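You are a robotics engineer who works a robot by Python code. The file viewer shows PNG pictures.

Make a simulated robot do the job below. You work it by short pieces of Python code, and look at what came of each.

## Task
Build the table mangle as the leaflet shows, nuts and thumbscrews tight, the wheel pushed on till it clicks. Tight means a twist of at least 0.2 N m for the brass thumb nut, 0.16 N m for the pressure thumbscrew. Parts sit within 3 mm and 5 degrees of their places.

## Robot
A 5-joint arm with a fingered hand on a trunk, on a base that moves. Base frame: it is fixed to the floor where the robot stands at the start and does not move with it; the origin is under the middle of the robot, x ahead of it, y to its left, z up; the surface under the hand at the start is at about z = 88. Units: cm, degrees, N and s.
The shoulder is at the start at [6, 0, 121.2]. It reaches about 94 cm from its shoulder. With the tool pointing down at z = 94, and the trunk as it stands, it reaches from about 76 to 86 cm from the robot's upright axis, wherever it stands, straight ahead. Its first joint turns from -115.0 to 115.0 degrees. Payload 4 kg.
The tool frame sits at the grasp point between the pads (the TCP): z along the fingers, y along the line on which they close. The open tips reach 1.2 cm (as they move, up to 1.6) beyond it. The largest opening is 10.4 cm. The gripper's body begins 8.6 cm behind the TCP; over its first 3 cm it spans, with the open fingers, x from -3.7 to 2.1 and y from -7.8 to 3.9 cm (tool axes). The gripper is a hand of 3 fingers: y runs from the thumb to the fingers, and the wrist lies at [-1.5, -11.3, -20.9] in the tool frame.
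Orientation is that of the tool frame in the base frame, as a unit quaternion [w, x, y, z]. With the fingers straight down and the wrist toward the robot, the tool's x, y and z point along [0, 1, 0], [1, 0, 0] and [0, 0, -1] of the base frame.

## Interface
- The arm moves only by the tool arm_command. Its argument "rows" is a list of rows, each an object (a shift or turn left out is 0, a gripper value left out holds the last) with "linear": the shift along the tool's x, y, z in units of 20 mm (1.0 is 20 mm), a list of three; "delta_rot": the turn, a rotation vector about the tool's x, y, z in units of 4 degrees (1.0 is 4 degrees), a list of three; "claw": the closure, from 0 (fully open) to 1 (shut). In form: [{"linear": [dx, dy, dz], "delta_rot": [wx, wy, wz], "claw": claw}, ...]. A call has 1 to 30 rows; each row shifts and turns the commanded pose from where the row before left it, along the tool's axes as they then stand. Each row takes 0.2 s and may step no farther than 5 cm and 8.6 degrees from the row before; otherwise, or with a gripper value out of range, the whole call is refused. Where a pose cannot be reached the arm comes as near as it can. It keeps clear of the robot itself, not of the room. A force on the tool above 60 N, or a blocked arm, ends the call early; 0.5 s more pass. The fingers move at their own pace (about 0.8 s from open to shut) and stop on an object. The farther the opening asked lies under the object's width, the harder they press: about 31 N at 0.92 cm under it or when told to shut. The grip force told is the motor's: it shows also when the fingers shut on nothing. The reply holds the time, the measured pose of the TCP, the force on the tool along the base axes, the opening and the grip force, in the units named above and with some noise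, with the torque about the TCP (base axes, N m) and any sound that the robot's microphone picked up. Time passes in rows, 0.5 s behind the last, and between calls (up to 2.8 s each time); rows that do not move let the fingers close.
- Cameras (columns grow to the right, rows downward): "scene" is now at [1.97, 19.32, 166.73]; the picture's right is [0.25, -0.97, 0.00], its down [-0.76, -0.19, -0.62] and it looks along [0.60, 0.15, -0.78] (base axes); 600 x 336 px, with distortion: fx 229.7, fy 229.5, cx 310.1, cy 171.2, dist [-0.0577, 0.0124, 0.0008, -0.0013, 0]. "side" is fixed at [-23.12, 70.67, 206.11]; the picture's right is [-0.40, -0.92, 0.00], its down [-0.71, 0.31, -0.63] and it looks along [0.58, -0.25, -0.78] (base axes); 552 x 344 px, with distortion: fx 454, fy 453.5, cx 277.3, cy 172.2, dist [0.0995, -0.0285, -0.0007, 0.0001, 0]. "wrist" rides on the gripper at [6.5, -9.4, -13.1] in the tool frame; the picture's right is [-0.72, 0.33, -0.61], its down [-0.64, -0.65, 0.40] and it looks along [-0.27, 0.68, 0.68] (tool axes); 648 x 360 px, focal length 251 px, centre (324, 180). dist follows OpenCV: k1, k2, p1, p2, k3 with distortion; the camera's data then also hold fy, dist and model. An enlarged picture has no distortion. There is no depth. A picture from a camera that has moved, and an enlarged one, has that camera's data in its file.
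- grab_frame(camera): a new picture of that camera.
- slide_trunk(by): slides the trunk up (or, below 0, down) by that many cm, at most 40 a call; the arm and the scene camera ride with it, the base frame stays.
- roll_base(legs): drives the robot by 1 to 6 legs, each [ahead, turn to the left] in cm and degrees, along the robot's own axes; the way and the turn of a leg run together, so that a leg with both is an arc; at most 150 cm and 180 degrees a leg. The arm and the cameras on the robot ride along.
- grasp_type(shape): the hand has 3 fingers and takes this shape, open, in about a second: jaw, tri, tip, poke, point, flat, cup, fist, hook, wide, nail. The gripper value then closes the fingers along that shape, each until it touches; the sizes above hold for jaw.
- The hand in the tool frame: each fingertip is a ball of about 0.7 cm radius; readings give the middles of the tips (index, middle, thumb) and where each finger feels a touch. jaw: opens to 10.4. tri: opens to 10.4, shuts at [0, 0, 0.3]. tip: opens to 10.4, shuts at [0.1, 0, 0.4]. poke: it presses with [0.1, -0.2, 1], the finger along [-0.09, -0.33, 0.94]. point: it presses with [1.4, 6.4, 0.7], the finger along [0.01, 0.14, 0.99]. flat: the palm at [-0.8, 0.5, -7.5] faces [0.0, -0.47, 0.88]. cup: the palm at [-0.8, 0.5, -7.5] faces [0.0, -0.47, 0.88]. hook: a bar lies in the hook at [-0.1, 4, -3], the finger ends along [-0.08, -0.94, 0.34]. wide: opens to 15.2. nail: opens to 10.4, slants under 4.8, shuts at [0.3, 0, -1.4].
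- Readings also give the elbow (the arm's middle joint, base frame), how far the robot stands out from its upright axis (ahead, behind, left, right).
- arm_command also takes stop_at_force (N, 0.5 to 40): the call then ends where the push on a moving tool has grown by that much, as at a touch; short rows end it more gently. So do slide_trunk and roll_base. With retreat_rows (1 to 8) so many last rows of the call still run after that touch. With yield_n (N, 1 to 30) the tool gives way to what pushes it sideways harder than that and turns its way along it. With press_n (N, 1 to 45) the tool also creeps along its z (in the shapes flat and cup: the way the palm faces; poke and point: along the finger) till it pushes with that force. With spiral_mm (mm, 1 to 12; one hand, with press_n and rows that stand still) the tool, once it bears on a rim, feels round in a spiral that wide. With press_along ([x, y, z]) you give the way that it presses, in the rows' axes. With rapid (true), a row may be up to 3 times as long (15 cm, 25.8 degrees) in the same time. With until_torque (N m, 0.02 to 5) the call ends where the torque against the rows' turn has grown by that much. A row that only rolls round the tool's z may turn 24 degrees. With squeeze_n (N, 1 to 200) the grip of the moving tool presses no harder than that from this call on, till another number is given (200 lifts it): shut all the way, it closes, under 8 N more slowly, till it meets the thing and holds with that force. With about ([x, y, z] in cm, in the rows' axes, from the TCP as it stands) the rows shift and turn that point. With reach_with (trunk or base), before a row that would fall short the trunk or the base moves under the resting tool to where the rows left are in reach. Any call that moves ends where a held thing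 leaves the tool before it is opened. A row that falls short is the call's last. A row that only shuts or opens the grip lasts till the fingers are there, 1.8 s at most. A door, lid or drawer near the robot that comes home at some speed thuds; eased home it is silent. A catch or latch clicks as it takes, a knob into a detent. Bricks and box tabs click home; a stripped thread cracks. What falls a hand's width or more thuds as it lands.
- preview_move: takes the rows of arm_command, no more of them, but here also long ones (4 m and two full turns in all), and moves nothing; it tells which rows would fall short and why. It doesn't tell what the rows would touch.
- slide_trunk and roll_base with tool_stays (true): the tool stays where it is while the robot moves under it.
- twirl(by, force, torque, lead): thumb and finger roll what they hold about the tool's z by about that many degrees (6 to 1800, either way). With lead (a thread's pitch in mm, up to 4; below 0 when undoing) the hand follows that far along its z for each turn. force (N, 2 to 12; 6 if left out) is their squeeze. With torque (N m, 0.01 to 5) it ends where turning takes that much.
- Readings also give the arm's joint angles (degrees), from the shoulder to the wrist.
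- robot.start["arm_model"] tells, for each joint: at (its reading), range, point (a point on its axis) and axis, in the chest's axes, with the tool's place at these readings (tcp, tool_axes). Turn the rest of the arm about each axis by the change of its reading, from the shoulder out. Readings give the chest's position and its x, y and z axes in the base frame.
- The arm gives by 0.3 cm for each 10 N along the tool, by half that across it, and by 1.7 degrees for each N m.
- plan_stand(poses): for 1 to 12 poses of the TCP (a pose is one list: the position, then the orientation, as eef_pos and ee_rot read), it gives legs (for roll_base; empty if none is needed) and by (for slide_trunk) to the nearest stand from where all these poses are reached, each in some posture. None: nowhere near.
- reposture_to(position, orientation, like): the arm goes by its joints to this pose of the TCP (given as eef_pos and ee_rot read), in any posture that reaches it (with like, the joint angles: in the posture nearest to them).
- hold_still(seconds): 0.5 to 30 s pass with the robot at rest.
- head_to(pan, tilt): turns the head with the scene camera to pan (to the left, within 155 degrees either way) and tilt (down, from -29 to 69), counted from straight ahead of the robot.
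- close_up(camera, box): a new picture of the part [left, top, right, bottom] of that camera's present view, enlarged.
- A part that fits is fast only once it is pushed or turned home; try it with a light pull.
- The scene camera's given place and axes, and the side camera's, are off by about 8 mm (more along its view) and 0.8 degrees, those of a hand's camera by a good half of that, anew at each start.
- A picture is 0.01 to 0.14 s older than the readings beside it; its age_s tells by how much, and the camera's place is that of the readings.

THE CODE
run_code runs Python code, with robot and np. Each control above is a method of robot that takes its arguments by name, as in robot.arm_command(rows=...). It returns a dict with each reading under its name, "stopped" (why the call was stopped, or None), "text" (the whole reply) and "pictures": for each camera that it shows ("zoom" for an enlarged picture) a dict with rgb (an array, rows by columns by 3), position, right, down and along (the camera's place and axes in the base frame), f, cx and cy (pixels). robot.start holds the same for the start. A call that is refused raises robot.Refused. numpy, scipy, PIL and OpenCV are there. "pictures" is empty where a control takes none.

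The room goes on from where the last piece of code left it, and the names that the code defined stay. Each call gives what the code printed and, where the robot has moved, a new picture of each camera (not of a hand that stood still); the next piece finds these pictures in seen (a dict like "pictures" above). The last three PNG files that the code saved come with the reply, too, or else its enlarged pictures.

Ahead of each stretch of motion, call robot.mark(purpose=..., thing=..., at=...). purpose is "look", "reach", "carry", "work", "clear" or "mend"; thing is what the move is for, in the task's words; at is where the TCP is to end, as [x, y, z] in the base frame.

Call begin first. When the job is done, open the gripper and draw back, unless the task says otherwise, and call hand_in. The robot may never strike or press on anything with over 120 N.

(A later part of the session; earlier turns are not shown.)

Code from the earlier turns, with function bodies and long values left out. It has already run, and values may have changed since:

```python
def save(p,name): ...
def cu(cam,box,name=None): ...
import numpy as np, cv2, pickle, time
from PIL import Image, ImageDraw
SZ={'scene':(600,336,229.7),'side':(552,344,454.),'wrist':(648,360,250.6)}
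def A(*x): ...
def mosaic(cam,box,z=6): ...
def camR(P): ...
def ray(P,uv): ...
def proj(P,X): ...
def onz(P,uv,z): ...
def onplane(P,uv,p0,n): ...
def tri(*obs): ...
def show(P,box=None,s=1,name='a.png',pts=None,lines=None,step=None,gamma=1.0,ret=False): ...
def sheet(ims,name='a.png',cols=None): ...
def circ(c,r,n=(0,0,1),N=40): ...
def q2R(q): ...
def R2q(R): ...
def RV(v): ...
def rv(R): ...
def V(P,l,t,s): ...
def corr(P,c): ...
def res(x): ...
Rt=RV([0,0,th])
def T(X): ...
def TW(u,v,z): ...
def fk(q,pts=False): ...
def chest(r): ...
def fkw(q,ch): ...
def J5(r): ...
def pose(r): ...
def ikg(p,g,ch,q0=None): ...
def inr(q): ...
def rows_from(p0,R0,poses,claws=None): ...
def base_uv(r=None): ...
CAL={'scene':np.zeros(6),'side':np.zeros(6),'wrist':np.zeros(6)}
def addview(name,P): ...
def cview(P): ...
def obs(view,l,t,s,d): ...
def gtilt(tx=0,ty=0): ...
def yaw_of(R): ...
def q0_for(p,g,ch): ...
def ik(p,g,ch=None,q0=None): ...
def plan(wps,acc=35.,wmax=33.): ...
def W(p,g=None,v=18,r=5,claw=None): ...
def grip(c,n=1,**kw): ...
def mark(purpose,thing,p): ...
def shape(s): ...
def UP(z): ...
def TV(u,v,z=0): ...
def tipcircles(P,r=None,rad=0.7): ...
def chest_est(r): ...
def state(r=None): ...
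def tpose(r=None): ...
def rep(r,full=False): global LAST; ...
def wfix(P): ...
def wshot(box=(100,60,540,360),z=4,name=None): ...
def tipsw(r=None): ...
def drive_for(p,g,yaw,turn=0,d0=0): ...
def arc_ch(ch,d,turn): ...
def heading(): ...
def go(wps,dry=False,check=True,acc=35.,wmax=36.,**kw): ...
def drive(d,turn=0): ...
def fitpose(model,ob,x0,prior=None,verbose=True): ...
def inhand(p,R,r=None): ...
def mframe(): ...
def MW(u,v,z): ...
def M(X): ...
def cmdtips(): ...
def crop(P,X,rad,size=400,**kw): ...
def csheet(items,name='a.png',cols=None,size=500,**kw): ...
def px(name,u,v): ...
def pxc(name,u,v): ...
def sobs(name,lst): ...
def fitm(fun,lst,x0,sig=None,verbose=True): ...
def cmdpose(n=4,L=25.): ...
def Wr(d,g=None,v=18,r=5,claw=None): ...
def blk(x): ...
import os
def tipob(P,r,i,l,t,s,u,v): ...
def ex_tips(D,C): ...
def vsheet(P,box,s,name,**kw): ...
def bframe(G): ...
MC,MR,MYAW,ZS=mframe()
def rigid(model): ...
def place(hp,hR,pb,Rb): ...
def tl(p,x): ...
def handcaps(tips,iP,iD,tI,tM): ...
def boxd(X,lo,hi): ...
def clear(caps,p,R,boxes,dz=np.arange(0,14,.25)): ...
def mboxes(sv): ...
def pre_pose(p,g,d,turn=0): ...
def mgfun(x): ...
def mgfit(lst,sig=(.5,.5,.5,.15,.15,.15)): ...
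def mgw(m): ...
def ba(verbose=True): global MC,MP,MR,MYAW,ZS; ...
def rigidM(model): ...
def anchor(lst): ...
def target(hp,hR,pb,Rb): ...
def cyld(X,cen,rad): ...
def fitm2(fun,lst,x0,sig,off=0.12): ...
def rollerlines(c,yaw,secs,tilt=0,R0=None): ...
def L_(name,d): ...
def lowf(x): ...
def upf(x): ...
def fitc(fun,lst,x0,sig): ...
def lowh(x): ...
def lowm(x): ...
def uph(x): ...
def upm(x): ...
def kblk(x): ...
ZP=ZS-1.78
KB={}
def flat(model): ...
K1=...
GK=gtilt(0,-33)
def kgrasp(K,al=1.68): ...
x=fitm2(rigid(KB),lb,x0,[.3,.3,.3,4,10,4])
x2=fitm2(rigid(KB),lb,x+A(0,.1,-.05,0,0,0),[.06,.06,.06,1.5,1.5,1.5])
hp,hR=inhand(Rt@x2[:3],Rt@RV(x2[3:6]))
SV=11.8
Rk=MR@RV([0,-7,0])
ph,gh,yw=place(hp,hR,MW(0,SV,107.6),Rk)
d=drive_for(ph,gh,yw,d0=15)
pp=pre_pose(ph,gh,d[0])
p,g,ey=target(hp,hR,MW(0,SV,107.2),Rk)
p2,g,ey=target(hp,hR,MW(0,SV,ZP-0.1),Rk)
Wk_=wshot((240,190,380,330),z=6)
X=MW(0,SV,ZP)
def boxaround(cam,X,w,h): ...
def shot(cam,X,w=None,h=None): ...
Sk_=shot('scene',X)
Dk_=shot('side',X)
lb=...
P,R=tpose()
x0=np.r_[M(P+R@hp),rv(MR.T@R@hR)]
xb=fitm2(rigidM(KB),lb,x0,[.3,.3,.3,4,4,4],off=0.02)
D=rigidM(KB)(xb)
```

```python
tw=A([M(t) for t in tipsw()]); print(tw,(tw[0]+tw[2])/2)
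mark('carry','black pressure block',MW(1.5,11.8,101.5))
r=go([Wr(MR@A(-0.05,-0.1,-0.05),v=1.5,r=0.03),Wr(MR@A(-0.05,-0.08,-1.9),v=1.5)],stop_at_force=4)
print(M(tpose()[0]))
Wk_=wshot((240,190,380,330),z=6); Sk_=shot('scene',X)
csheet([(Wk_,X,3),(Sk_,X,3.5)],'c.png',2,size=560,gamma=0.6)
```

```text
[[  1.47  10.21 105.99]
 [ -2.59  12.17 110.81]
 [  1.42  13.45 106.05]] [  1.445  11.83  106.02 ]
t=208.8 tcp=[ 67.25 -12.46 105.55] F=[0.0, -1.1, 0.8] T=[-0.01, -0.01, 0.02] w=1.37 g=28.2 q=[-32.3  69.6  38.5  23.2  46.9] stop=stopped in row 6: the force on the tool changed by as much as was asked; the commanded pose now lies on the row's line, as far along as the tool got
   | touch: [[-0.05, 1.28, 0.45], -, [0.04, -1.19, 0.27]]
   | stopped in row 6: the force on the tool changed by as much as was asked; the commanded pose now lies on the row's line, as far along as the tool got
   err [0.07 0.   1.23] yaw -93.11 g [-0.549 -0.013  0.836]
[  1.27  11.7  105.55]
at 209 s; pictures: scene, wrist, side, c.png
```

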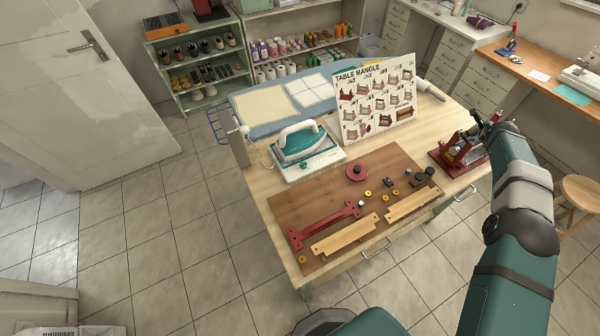

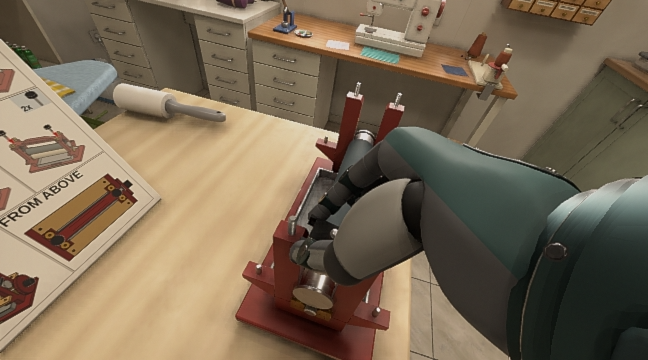

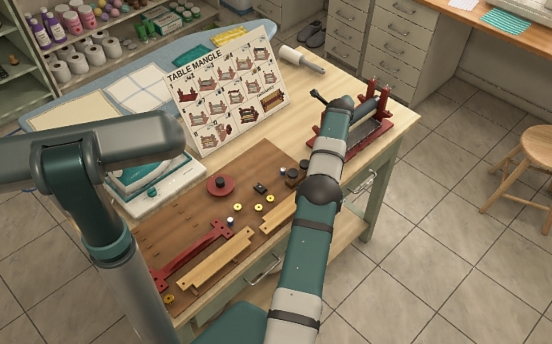

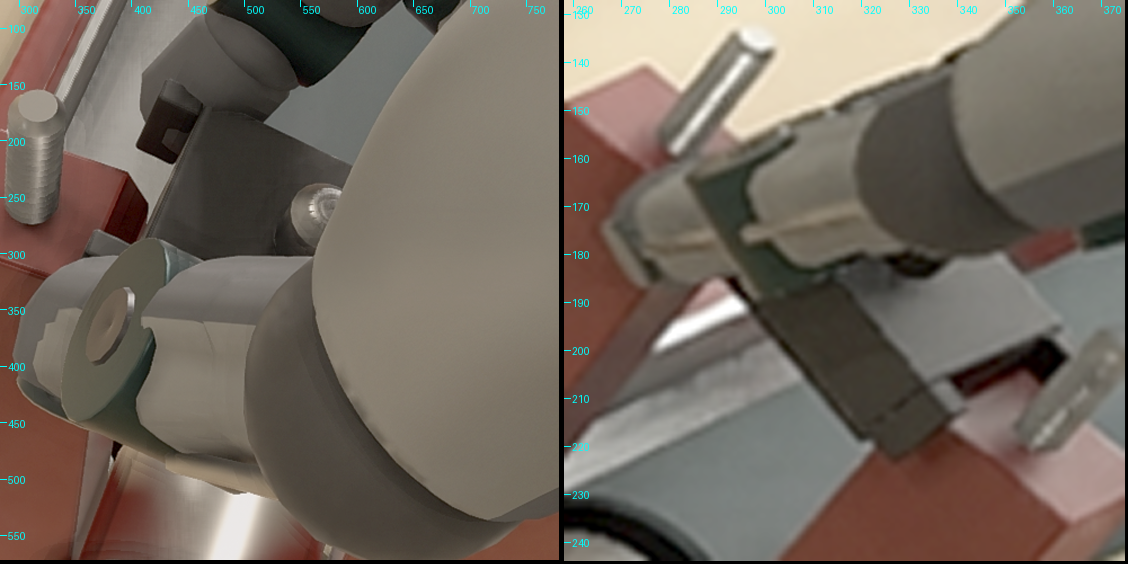

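```python
anchor(L_('c.png',{'sLF':(37,106),'cLFr':(128,172),'eLFr':(148,205)}))
for z in (104.6,104.7,104.9): print(z,M(onz(*pxc('c.png',136,146),z)),M(onz(*pxc('c.png',171,163),z-.05)),M(onz(*pxc('c.png',95,228),z+1.05)),M(onz(*pxc('c.png',171,78),z+1.05)))
os.remove('c.png')
```

```text
anchor wrist shift(M) [-0.02 -0.07  0.02] [ 0.02  0.01 -0.  ] res [ 0.   0.6 -0.1  0.1  0.2 -0.9]
104.6 [  2.    10.61 104.6 ] [  1.56  10.64 104.55] [  1.89  12.41 105.65] [  1.78  10.33 105.65]
104.7 [  1.99  10.68 104.7 ] [  1.55  10.71 104.65] [  1.88  12.46 105.75] [  1.77  10.4  105.75]
104.9 [  1.96  10.81 104.9 ] [  1.53  10.84 104.85] [  1.84  12.58 105.95] [  1.74  10.55 105.95]
at 209 s; pictures: none, as the robot has not moved
```

```python
r=go([Wr(MR@A(0,0.2,0.08),v=1.0,r=0.03),Wr(MR@A(0,0.18,-1.3),v=1.5)],stop_at_force=4)
print(M(tpose()[0]))
Wk_=wshot((240,190,380,330),z=6); Sk_=shot('scene',X)
csheet([(Wk_,X,3),(Sk_,X,3.5)],'c.png',2,size=560,gamma=0.6)
```

```text
t=211.0 tcp=[ 67.29 -12.26 104.14] F=[2.3, 0.2, -0.3] T=[0.01, -0.02, 0.02] w=1.31 g=28.0 q=[-32.4  70.2  39.6  21.5  46.9] stop=None
   | touch: [[0.09, 1.22, 0.43], -, [-0.12, -1.13, 0.27]]
   err [ 0.1   0.01 -0.01] yaw -93.0 g [-0.548 -0.013  0.836]
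[  1.3   11.9  104.14]
at 211 s; pictures: scene, wrist, side, c.png
```

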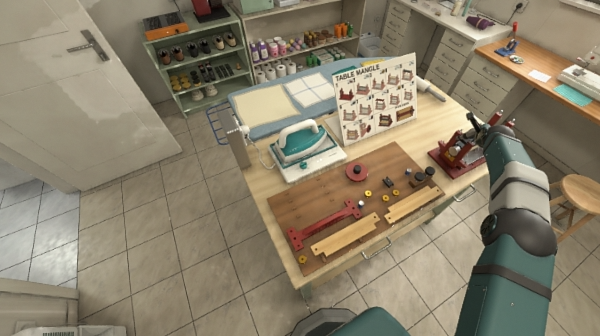

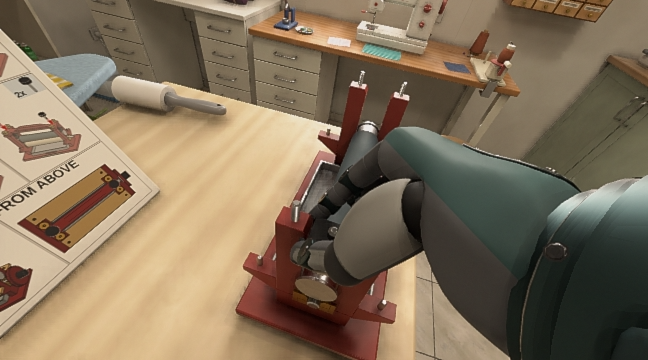

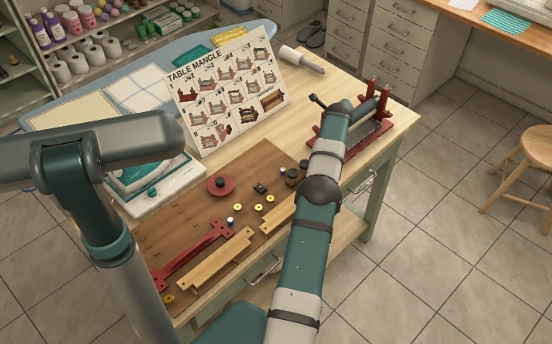

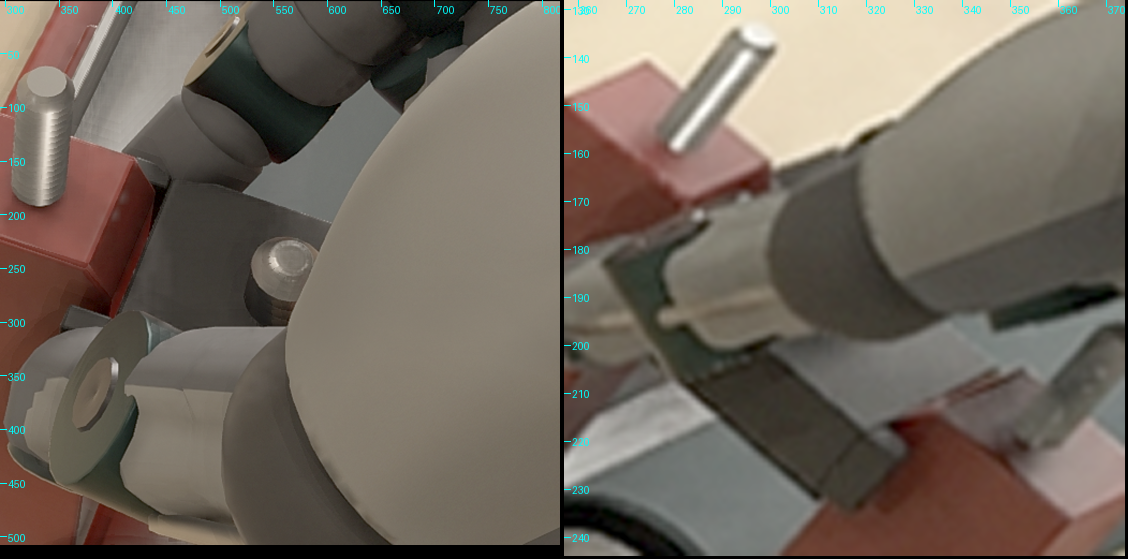

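```python
r=go([Wr(MR@A(0.12,0,-0.6),v=2,r=0.1),Wr(MR@A(0.12,0,-2.75),v=2)],stop_at_force=4.5)
print(M(tpose()[0]),r['fingertips'])
Wk_=wshot((240,170,400,330),z=6); Sk_=shot('scene',X)
csheet([(Wk_,X-UP(2),3.5),(Sk_,X-UP(2),4)],'c.png',2,size=560,gamma=0.6)
```

```text
t=212.8 tcp=[ 67.27 -12.46 102.92] F=[3.5, 4.1, 2.1] T=[-0.16, 0.23, -0.06] w=1.31 g=28.4 q=[-32.3  71.9  38.3  21.1  46.6] stop=stopped in row 7: the force on the tool changed by as much as was asked; the commanded pose now lies on the row's line, as far along as the tool got
   | touch: [[0.02, 1.22, 0.39], [-1.25, -0.11, -5.29], [-0.03, -1.15, 0.38]]
   | stopped in row 7: the force on the tool changed by as much as was asked; the commanded pose now lies on the row's line, as far along as the tool got
   err [-0.03 -0.17  1.49] yaw -92.87 g [-0.545 -0.015  0.838]
[  1.29  11.71 102.92] [[0.06, 1.54, 0.42], [-0.8, -0.37, -5.92], [0.01, -1.69, 0.33]]
at 213 s; pictures: scene, wrist, side, c.png
```

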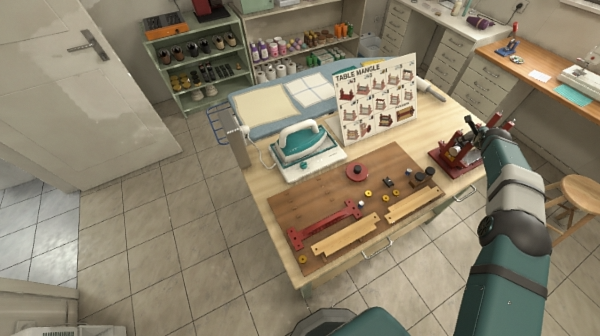

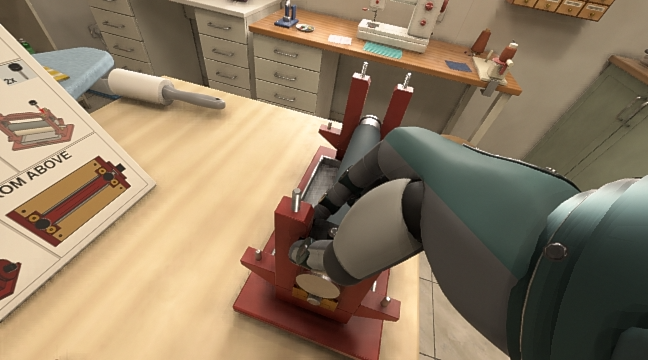

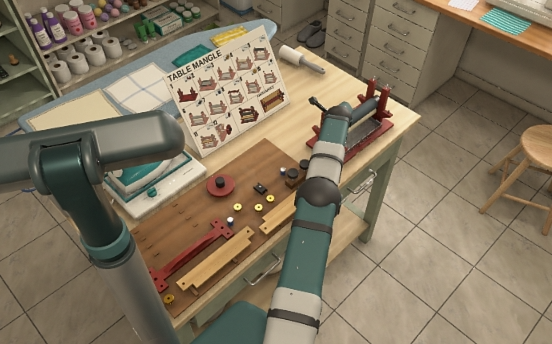

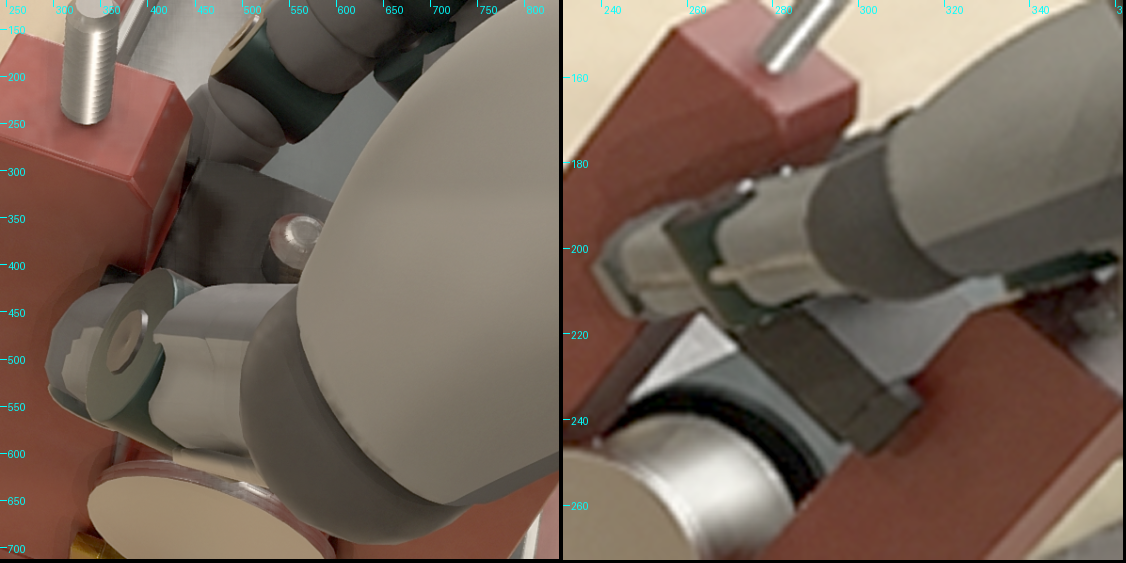

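```python
import inspect
import os
X=MW(0,11.8,102)
Pw=wshot((200,120,470,360),4); Ps=shot('scene',X); Pd=shot('side',X)
csheet([(Pw,X,4),(Ps,X,7),(Pd,X,7)],'a.png',cols=3,size=560,gamma=0.7)
print([M(t) for t in tipsw()])
r=robot.grab_frame(camera='scene'); Image.fromarray(r['pictures']['scene']['rgb']).resize((1200,672),Image.BICUBIC).save('b.png')
r=robot.grab_frame(camera='side'); Image.fromarray(r['pictures']['side']['rgb']).resize((1104,688),Image.BICUBIC).save('c.png')
```

```text
[array([  1.52,  10.15, 102.62]), array([ -2.59,  12.27, 107.44]), array([  1.53,  13.38, 102.62])]
at 213 s; pictures: a.png, b.png, c.png
```

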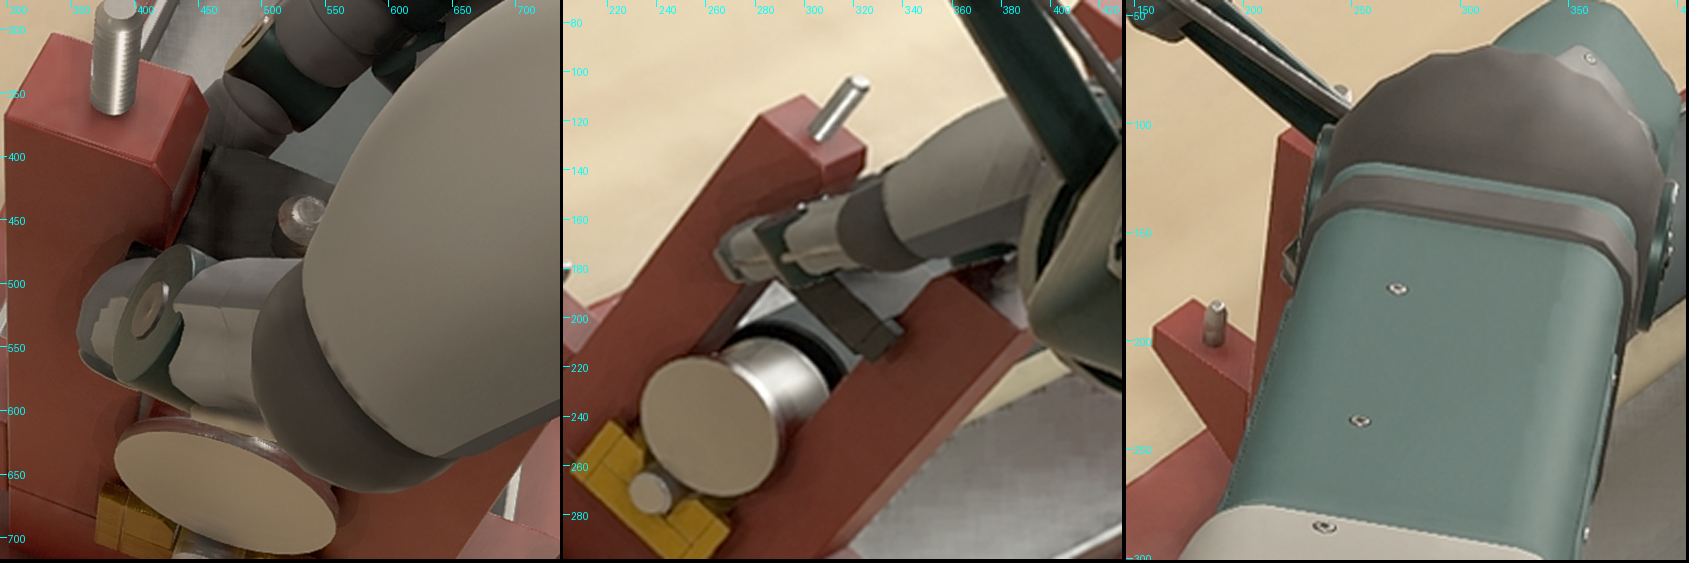

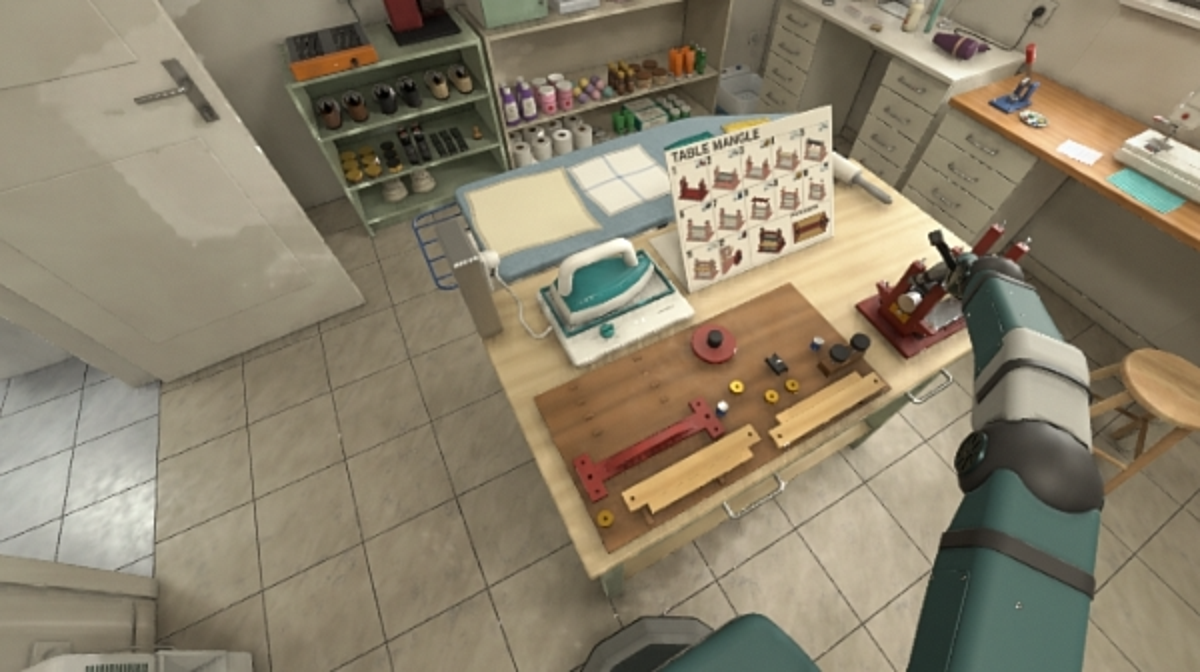

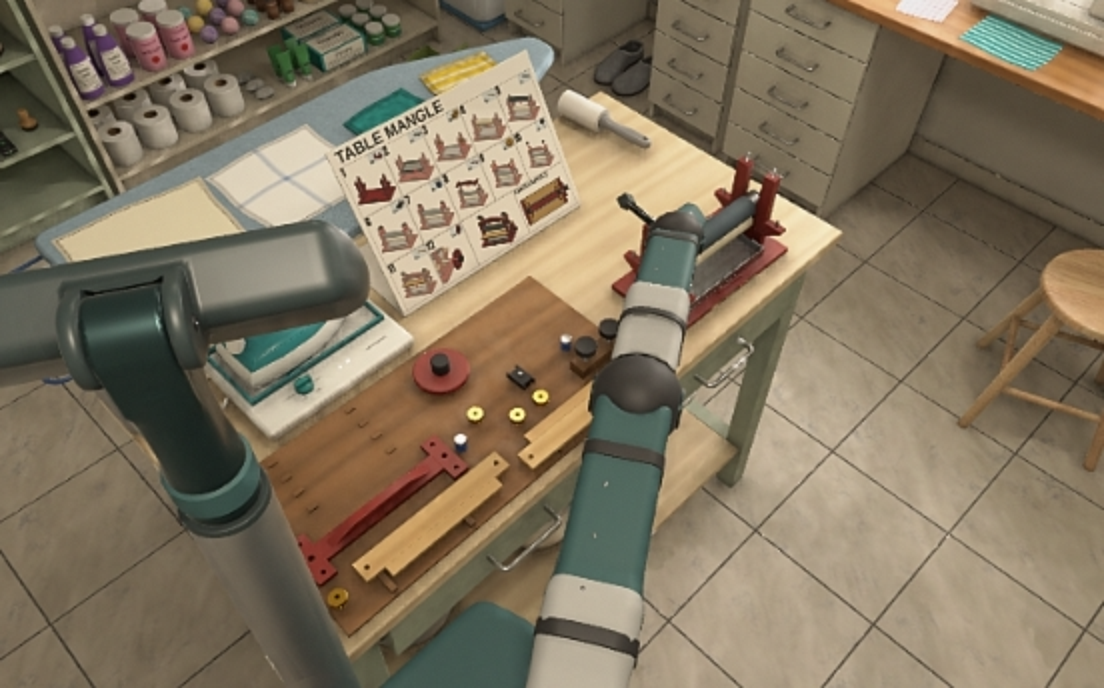

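```python
mark('clear','black pressure block',MW(1.29,11.7,109))
go([Wr(UP(0.15),v=2,claw=0.68)])
grip(0.68,1)
X=MW(0,11.8,101.5)
Pw=wshot((200,120,470,360),4); Ps=shot('scene',X)
csheet([(Pw,X,4),(Ps,X,7)],'a.png',cols=2,size=700,gamma=0.7)
```

```text
t=213.5 tcp=[ 67.17 -12.38 103.02] F=[4.1, 3.0, 1.2] T=[-0.12, 0.16, -0.03] w=1.95 g=0.0 q=[-32.3  71.4  39.1  20.8  46.7] stop=None
   | touch: [-, [-1.3, 0.0, -5.09], -]
   err [-0.16 -0.08  0.07] yaw -92.98 g [-0.546 -0.015  0.838]
t=214.3 tcp=[ 67.15 -12.37 103.05] F=[1.56, 1.86, 2.47] T=[-0.06, 0.06, -0.01] w=3.46 g=0.1 q=[-32.3  71.3  39.3  20.7  46.8] stop=None
   | touch: [-, [-1.65, 0.97, -2.91], -]
at 215 s; pictures: scene, wrist, side, a.png
```

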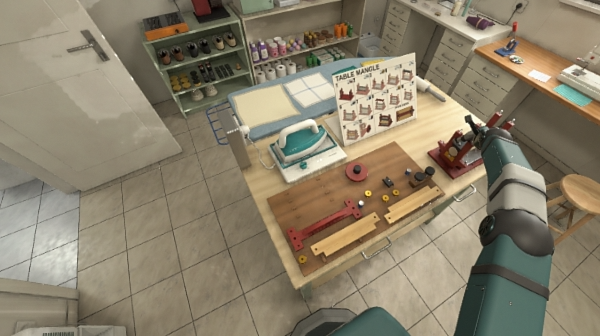

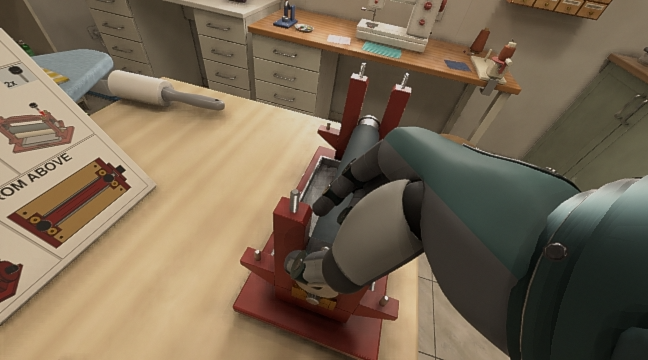

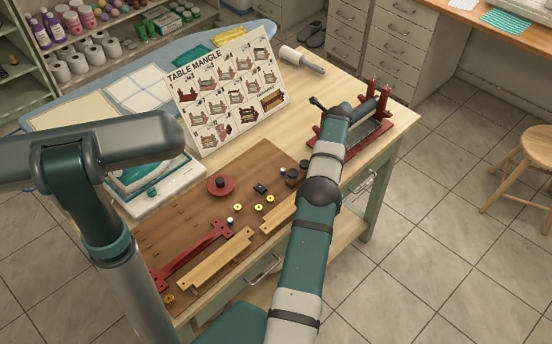

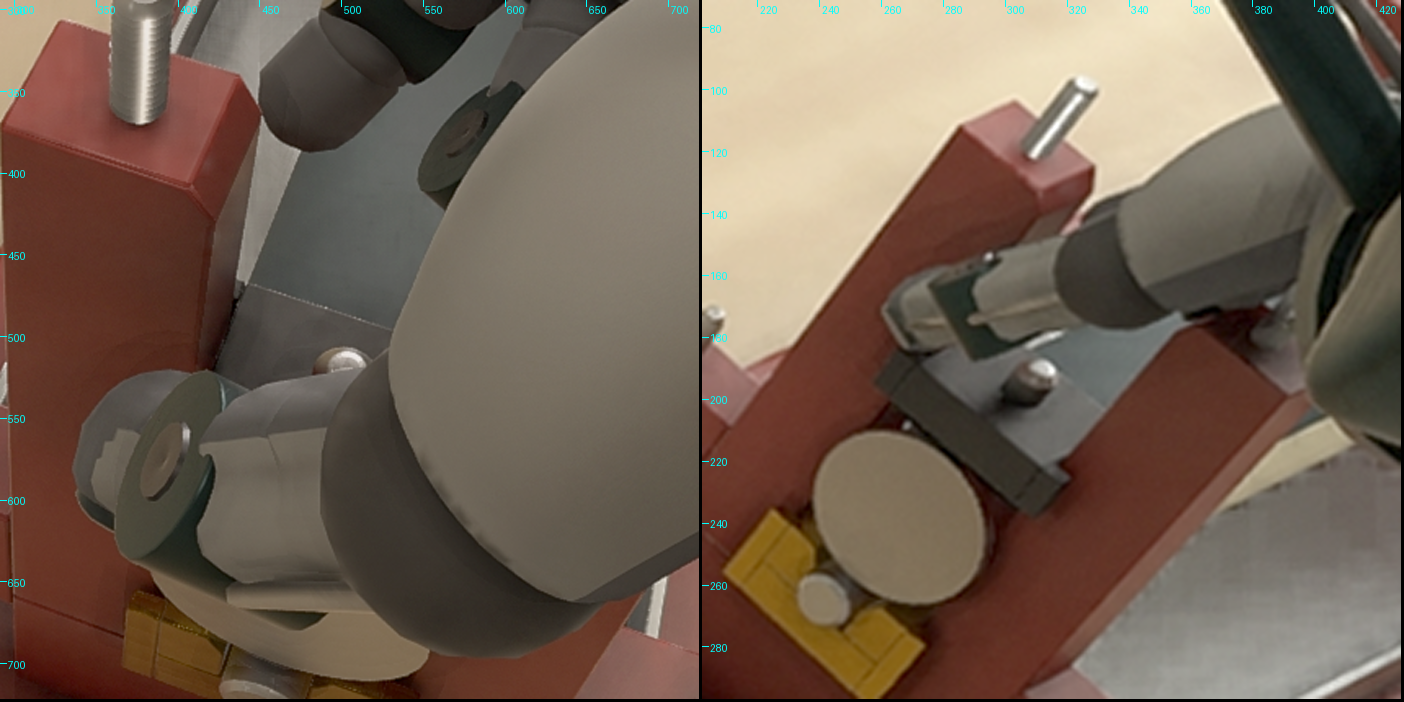

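```python
pK=kgrasp(K1); print(T(pK))
d,q,e,c=drive_for(pK,GK,-90+K1[3]+3,d0=-15); print(d,q,e,c)
hov=pK+UP(4.5)
pp=pre_pose(hov+UP(3),GK,d); print(T(pp))
P0=tpose()[0]
go([W(P0+MR@A(0.3,0,7.5),v=12,r=3),W(TW(T(pp)[0],T(pp)[1]-1,109),GK,v=22,r=6,claw=0.62),W(pp,GK,v=18)],dry=True)
```

```text
[71.   16.26 90.12]
-16.92 [-39.4  70.8  63.3  -2.   47.2] 0.0 [ 18.46  79.98 121.19]
[71.07 -0.66 97.62]
rows 11 qend [-39.4  61.6  68.    2.5  47.2] every row is in reach
fingertips at the last pose, as now bent (base frame): [[68.0, 21.7, 97.3], [64.0, 22.9, 100.6], [66.0, 26.2, 97.4]]
at 215 s; pictures: scene, wrist, side
```

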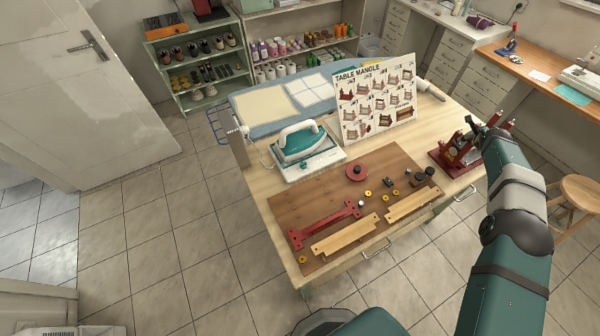

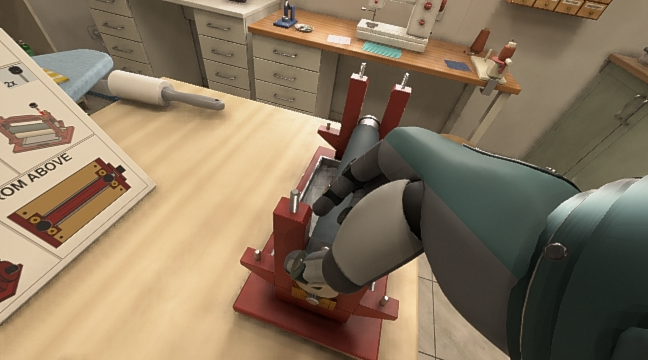

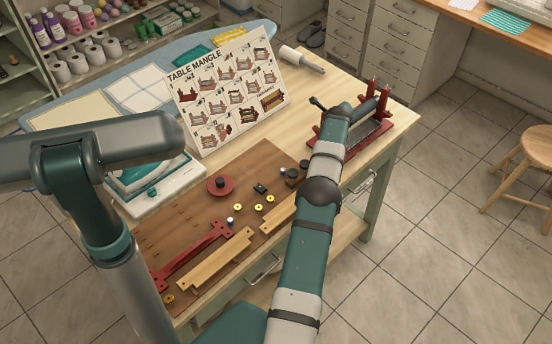

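```python
mark('reach','second black pressure block',pK)
pp=pre_pose(pK+UP(8.5),GK,d)
go([W(P0+MR@A(0.3,0,7.5),v=12,r=3),W(TW(T(pp)[0],T(pp)[1]-1.5,109.5),GK,v=22,r=6,claw=0.62),W(pp,GK,v=18)])
drive(d)
X=MW(0,11.8,101.5)
Ps=shot('scene',X); Pd=shot('side',X); Pw=wshot((200,120,470,360),4)
XK=TW(K1[0],K1[1],90)
Ps2=shot('scene',XK)
def kl(K): 
    D=flat(KB)(K); return [A([D[k] for k in ('LF','RF','RN','LN','LF')]),circ(D['P'],0.4)]
csheet([(Pw,XK,4),(Ps2,XK,6),(Ps,X,7),(Pd,X,7)],'a.png',cols=2,size=600,gamma=0.7,lines=kl(K1))
```

```text
t=217.0 tcp=[70.96 -0.69 98.61] F=[-0.9, -0.3, 0.1] T=[-0.01, 0.04, 0.01] w=3.89 g=0.0 q=[-39.3  60.4  68.5   3.2  47.1] stop=None
   err [-0.11 -0.03 -0.02] yaw -86.24 g [-0.543  0.     0.839]
t=218.9 tcp=[70.82 16.17 98.68] F=[-0.6, -0.5, -0.6] T=[0.0, -0.02, 0.02] w=3.89 g=0.1 q=[-39.3  60.3  68.5   3.3  47.1] stop=None
   base [ 18.39  79.91 121.2 ] -89.72
at 219 s; pictures: scene, wrist, side, a.png
```

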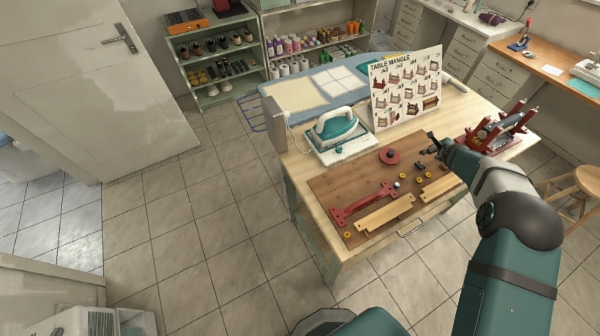

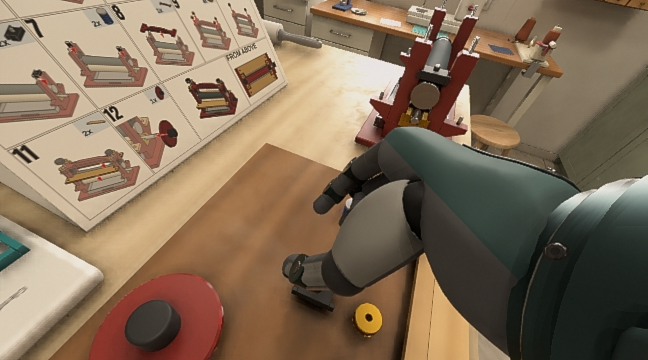

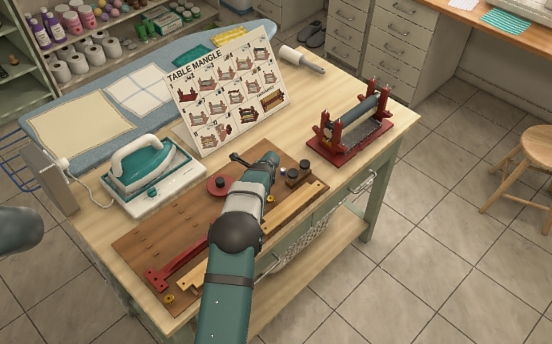

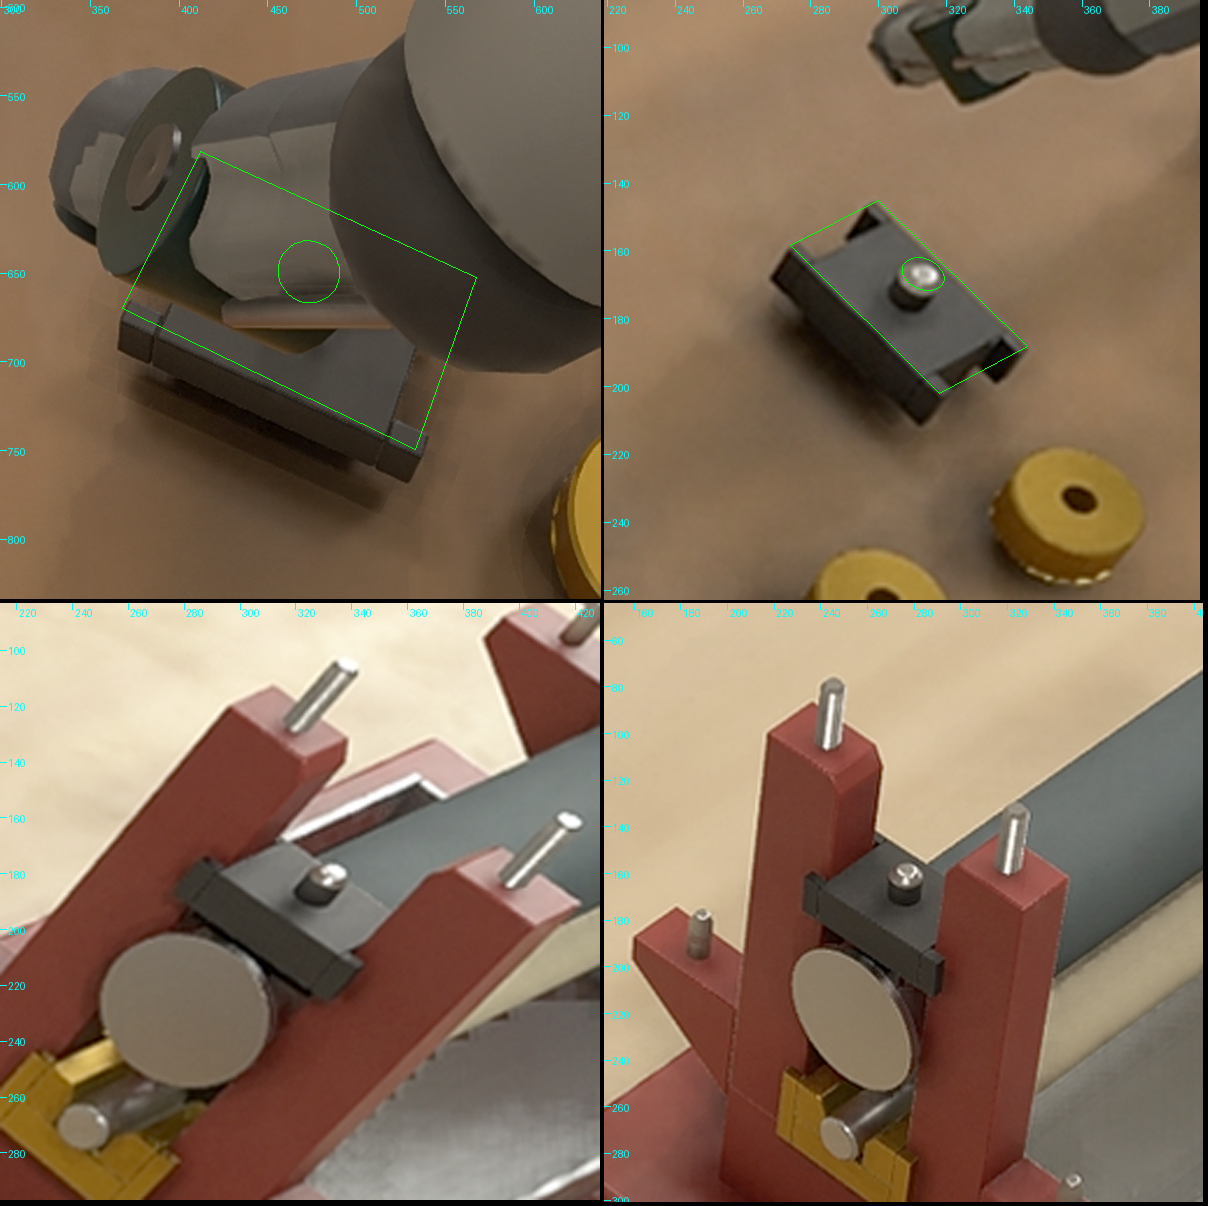

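```python
x=fitm(rigidM(KB),L_('a.png',{'LF':[(805,872),(178,878)],'LN':[(936,957),(343,967)],'P':[(905,872),(329,876)]}),[0,11.8,100.1,0,0,0],sig=[.3,.3,.5,3,3,3])
KL=x
go([W(pK+UP(2.0),GK,v=14,r=2),W(pK,GK,v=5)],stop_at_force=None) if False else None
go([W(pK+UP(2.0),GK,v=12,r=1.5),W(pK,GK,v=4)])
Pw=wshot((230,160,420,340),5); Ps2=shot('scene',XK)
csheet([(Pw,XK,3.5),(Ps2,XK,5)],'a.png',cols=2,size=700,gamma=0.7,lines=kl(K1))
print([T(t) for t in tipsw()])
```

```text
fit [ 0.09 11.5  99.74  0.23  4.82 -0.03] res [ 0.1  3.7  2.6 -5.9  0.   2.   0.4 -0.8  0.3  0.6 -4.8 -1.2]
t=220.7 tcp=[71.08 16.29 90.14] F=[0.4, -0.1, 0.1] T=[0.02, 0.02, 0.0] w=3.89 g=0.0 q=[-39.5  70.8  63.2  -1.9  47.2] stop=None
   err [0.08 0.03 0.02] yaw -86.1 g [-0.544  0.001  0.839]
[array([71.57, 13.71, 89.79]), array([67.77, 16.52, 93.59]), array([71.07, 19.09, 89.92])]
at 221 s; pictures: scene, wrist, side, a.png
```

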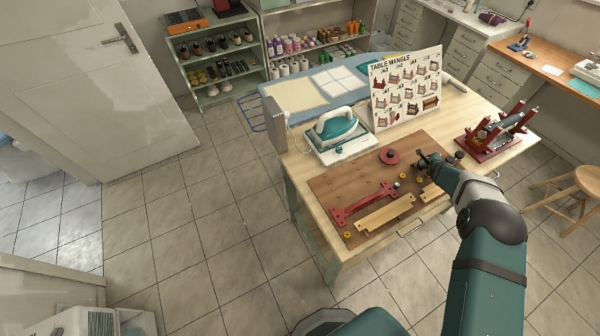

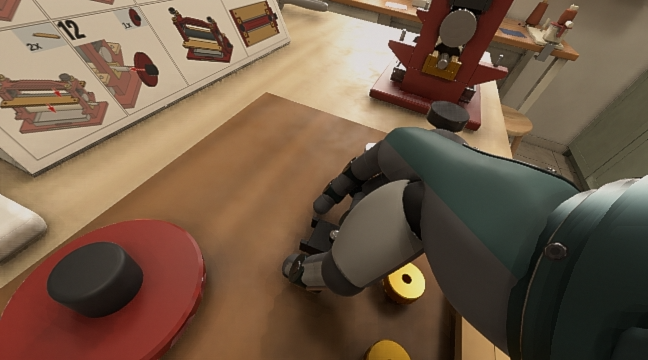

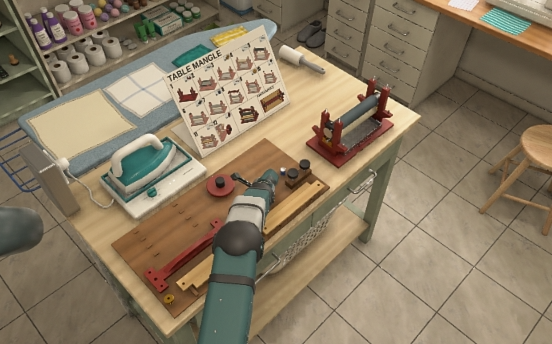

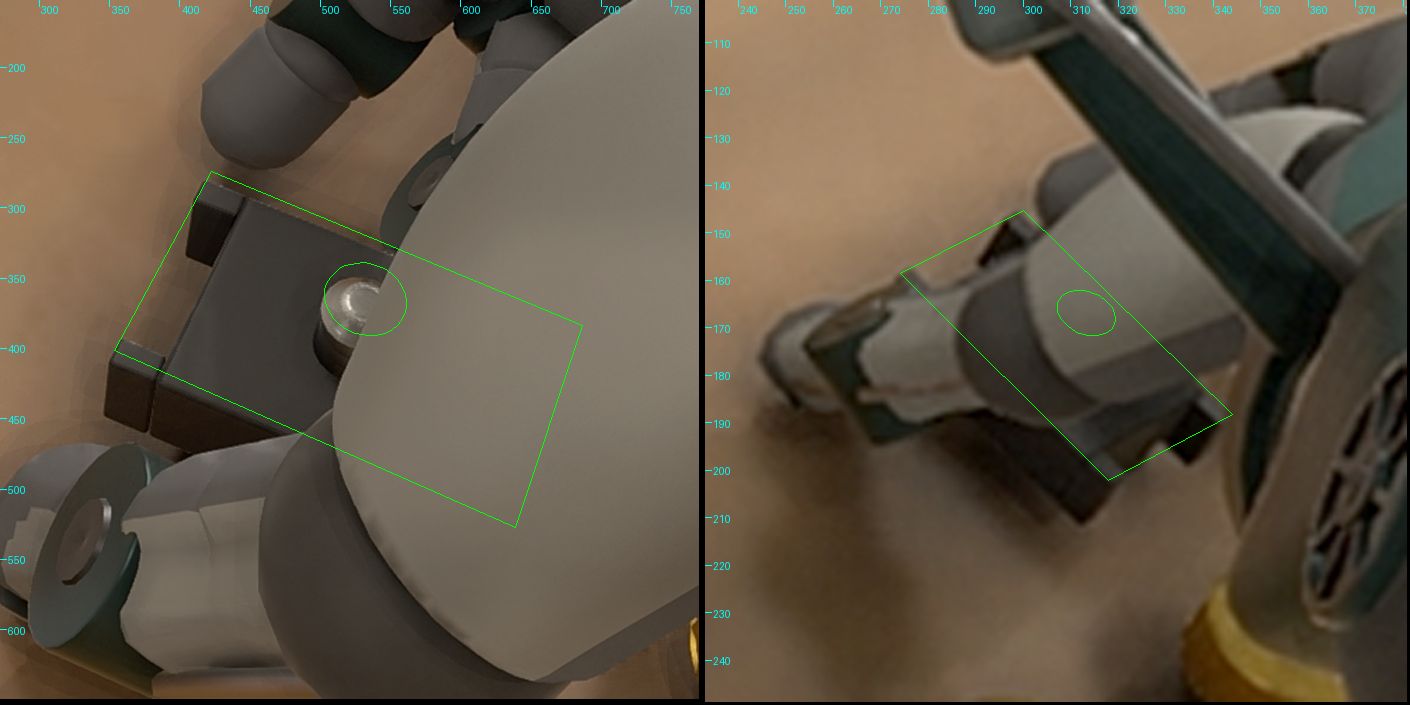

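```python
go([Wr(TV(-0.25,-0.03,0),v=3,claw=0.72)],squeeze_n=28)
grip(1.0,2,squeeze_n=28)
print([T(t) for t in tipsw()])
Pw=wshot((230,160,420,340),5); Ps2=shot('scene',XK)
csheet([(Pw,XK,3.5),(Ps2,XK,5)],'a.png',cols=2,size=700,gamma=0.7,lines=kl(K1))
```

```text
t=221.3 tcp=[70.71 16.19 90.12] F=[0.3, 0.0, -0.4] T=[0.0, 0.02, -0.03] w=3.19 g=8.2 q=[-39.2  70.5  63.9  -2.3  47.1] stop=None
   err [-0.07 -0.06  0.01] yaw -86.33 g [-0.543  0.     0.839]
t=222.6 tcp=[70.71 16.19 90.11] F=[0.28, 0.02, 0.14] T=[0.01, 0.01, 0.0] w=1.94 g=28.1 q=[-39.2  70.5  63.9  -2.3  47.1] stop=None
   | touch: [[0.06, 1.24, 0.29], -, [0.03, -1.21, 0.18]]
[array([71.04, 14.73, 89.86]), array([67.09, 16.29, 94.11]), array([70.62, 17.88, 90.02])]
at 223 s; pictures: scene, wrist, side, a.png
```

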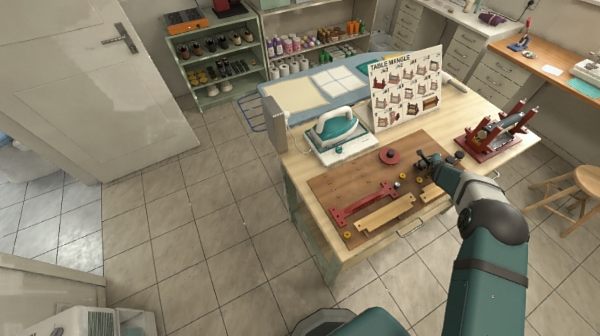

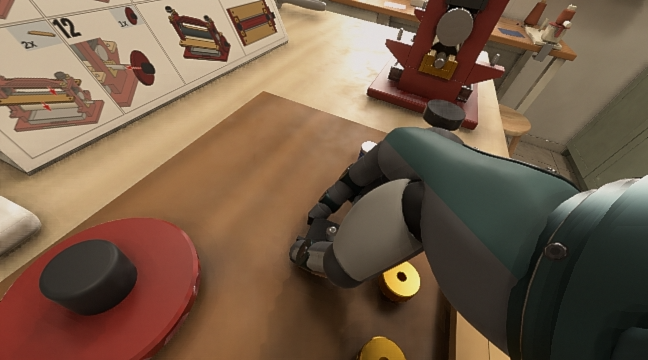

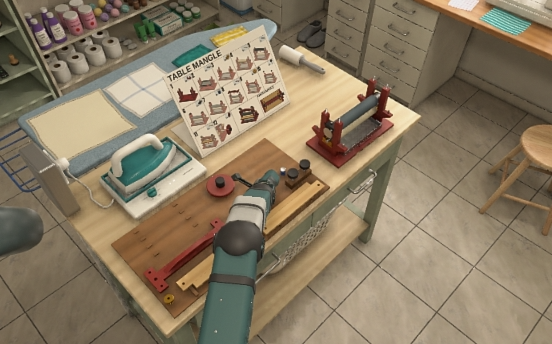

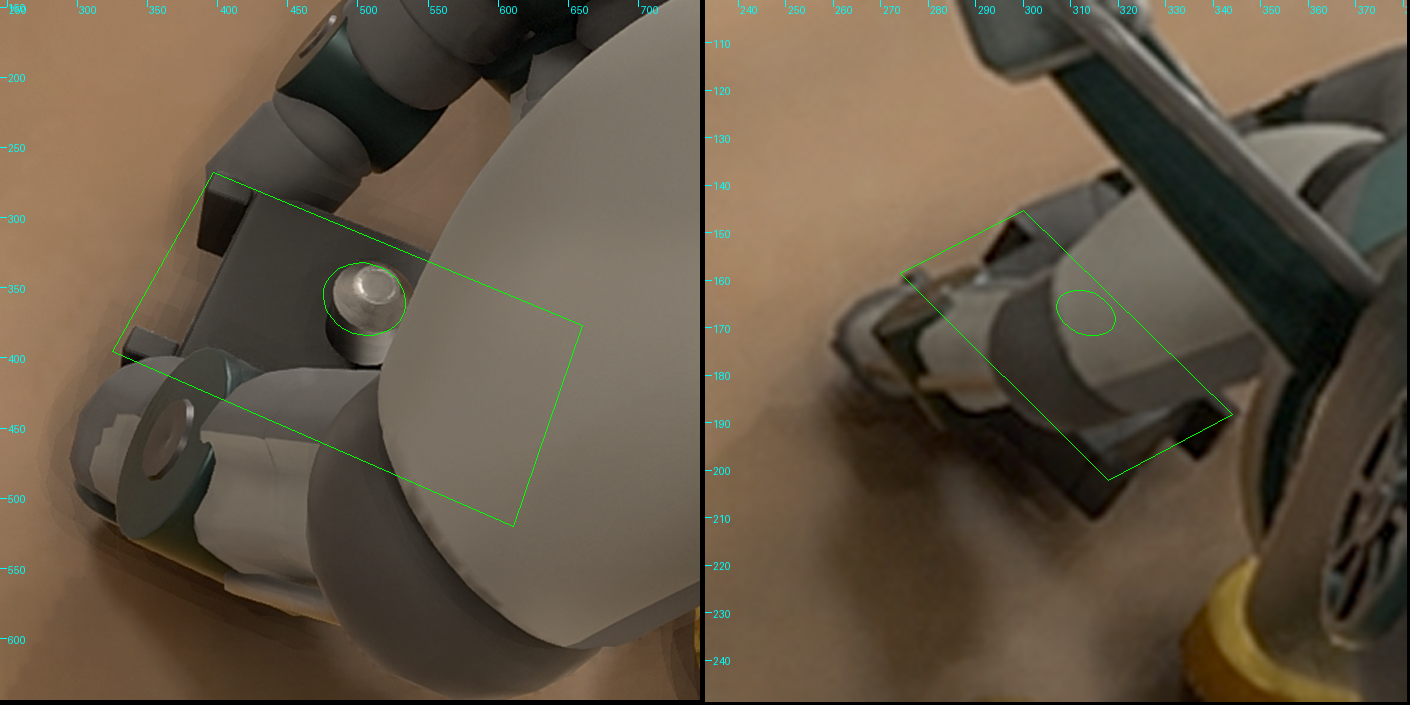

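```python
x=fitm(flat(KB),L_('a.png',{'RF':[(216,176)],'RFi':[(207,196)],'LFi':[(133,326)],'P':[(374,285)],'RFw':[(254,190)],'LN':[(1113,479)],'RN':[(1228,412)]}),K1,sig=[.3,.3,.08,4])
hp,hR=inhand(TW(*x[:3]),Rt@RV([0,0,x[3]])); print(hp,rv(hR))
SV=-11.8
p,g,yw=place(hp,hR,MW(0,SV,107.3),MR); print(M(p),g,yw)
d,q,e,c=drive_for(p,g,yw,d0=40); print(d,q,e,c)
pp=pre_pose(p+UP(1.5),g,d); print(T(pp))
P0=tpose()[0]
go([W(P0+UP(7),v=12,r=4),W(pp,g,v=20)],dry=True)
```

```text
fit [69.45 16.17 88.62  1.96] res [-0.3 -1.2 -1.1 -0.8 -0.1  0.5 -1.4  3.3  1.9 -0.   0.7  0.3  2.2  0.1]
[-1.863 -0.058  0.575] [172.137   2.551  50.851]
[  1.25 -11.82 108.79] [-0.543  0.     0.839] -89.3605082964563
50.9 [-36.2  47.4  75.    9.7  47.1] 0.0 [ 18.7   29.03 121.19]
[ 66.55  14.92 110.3 ]
rows 9 qend [-36.2  46.2  74.6  11.3  47.1] every row is in reach
fingertips at the last pose, as now bent (base frame): [[58.1, 35.6, 110.1], [53.8, 35.9, 114.3], [56.9, 38.5, 110.1]]
at 223 s; pictures: scene, wrist, side
```

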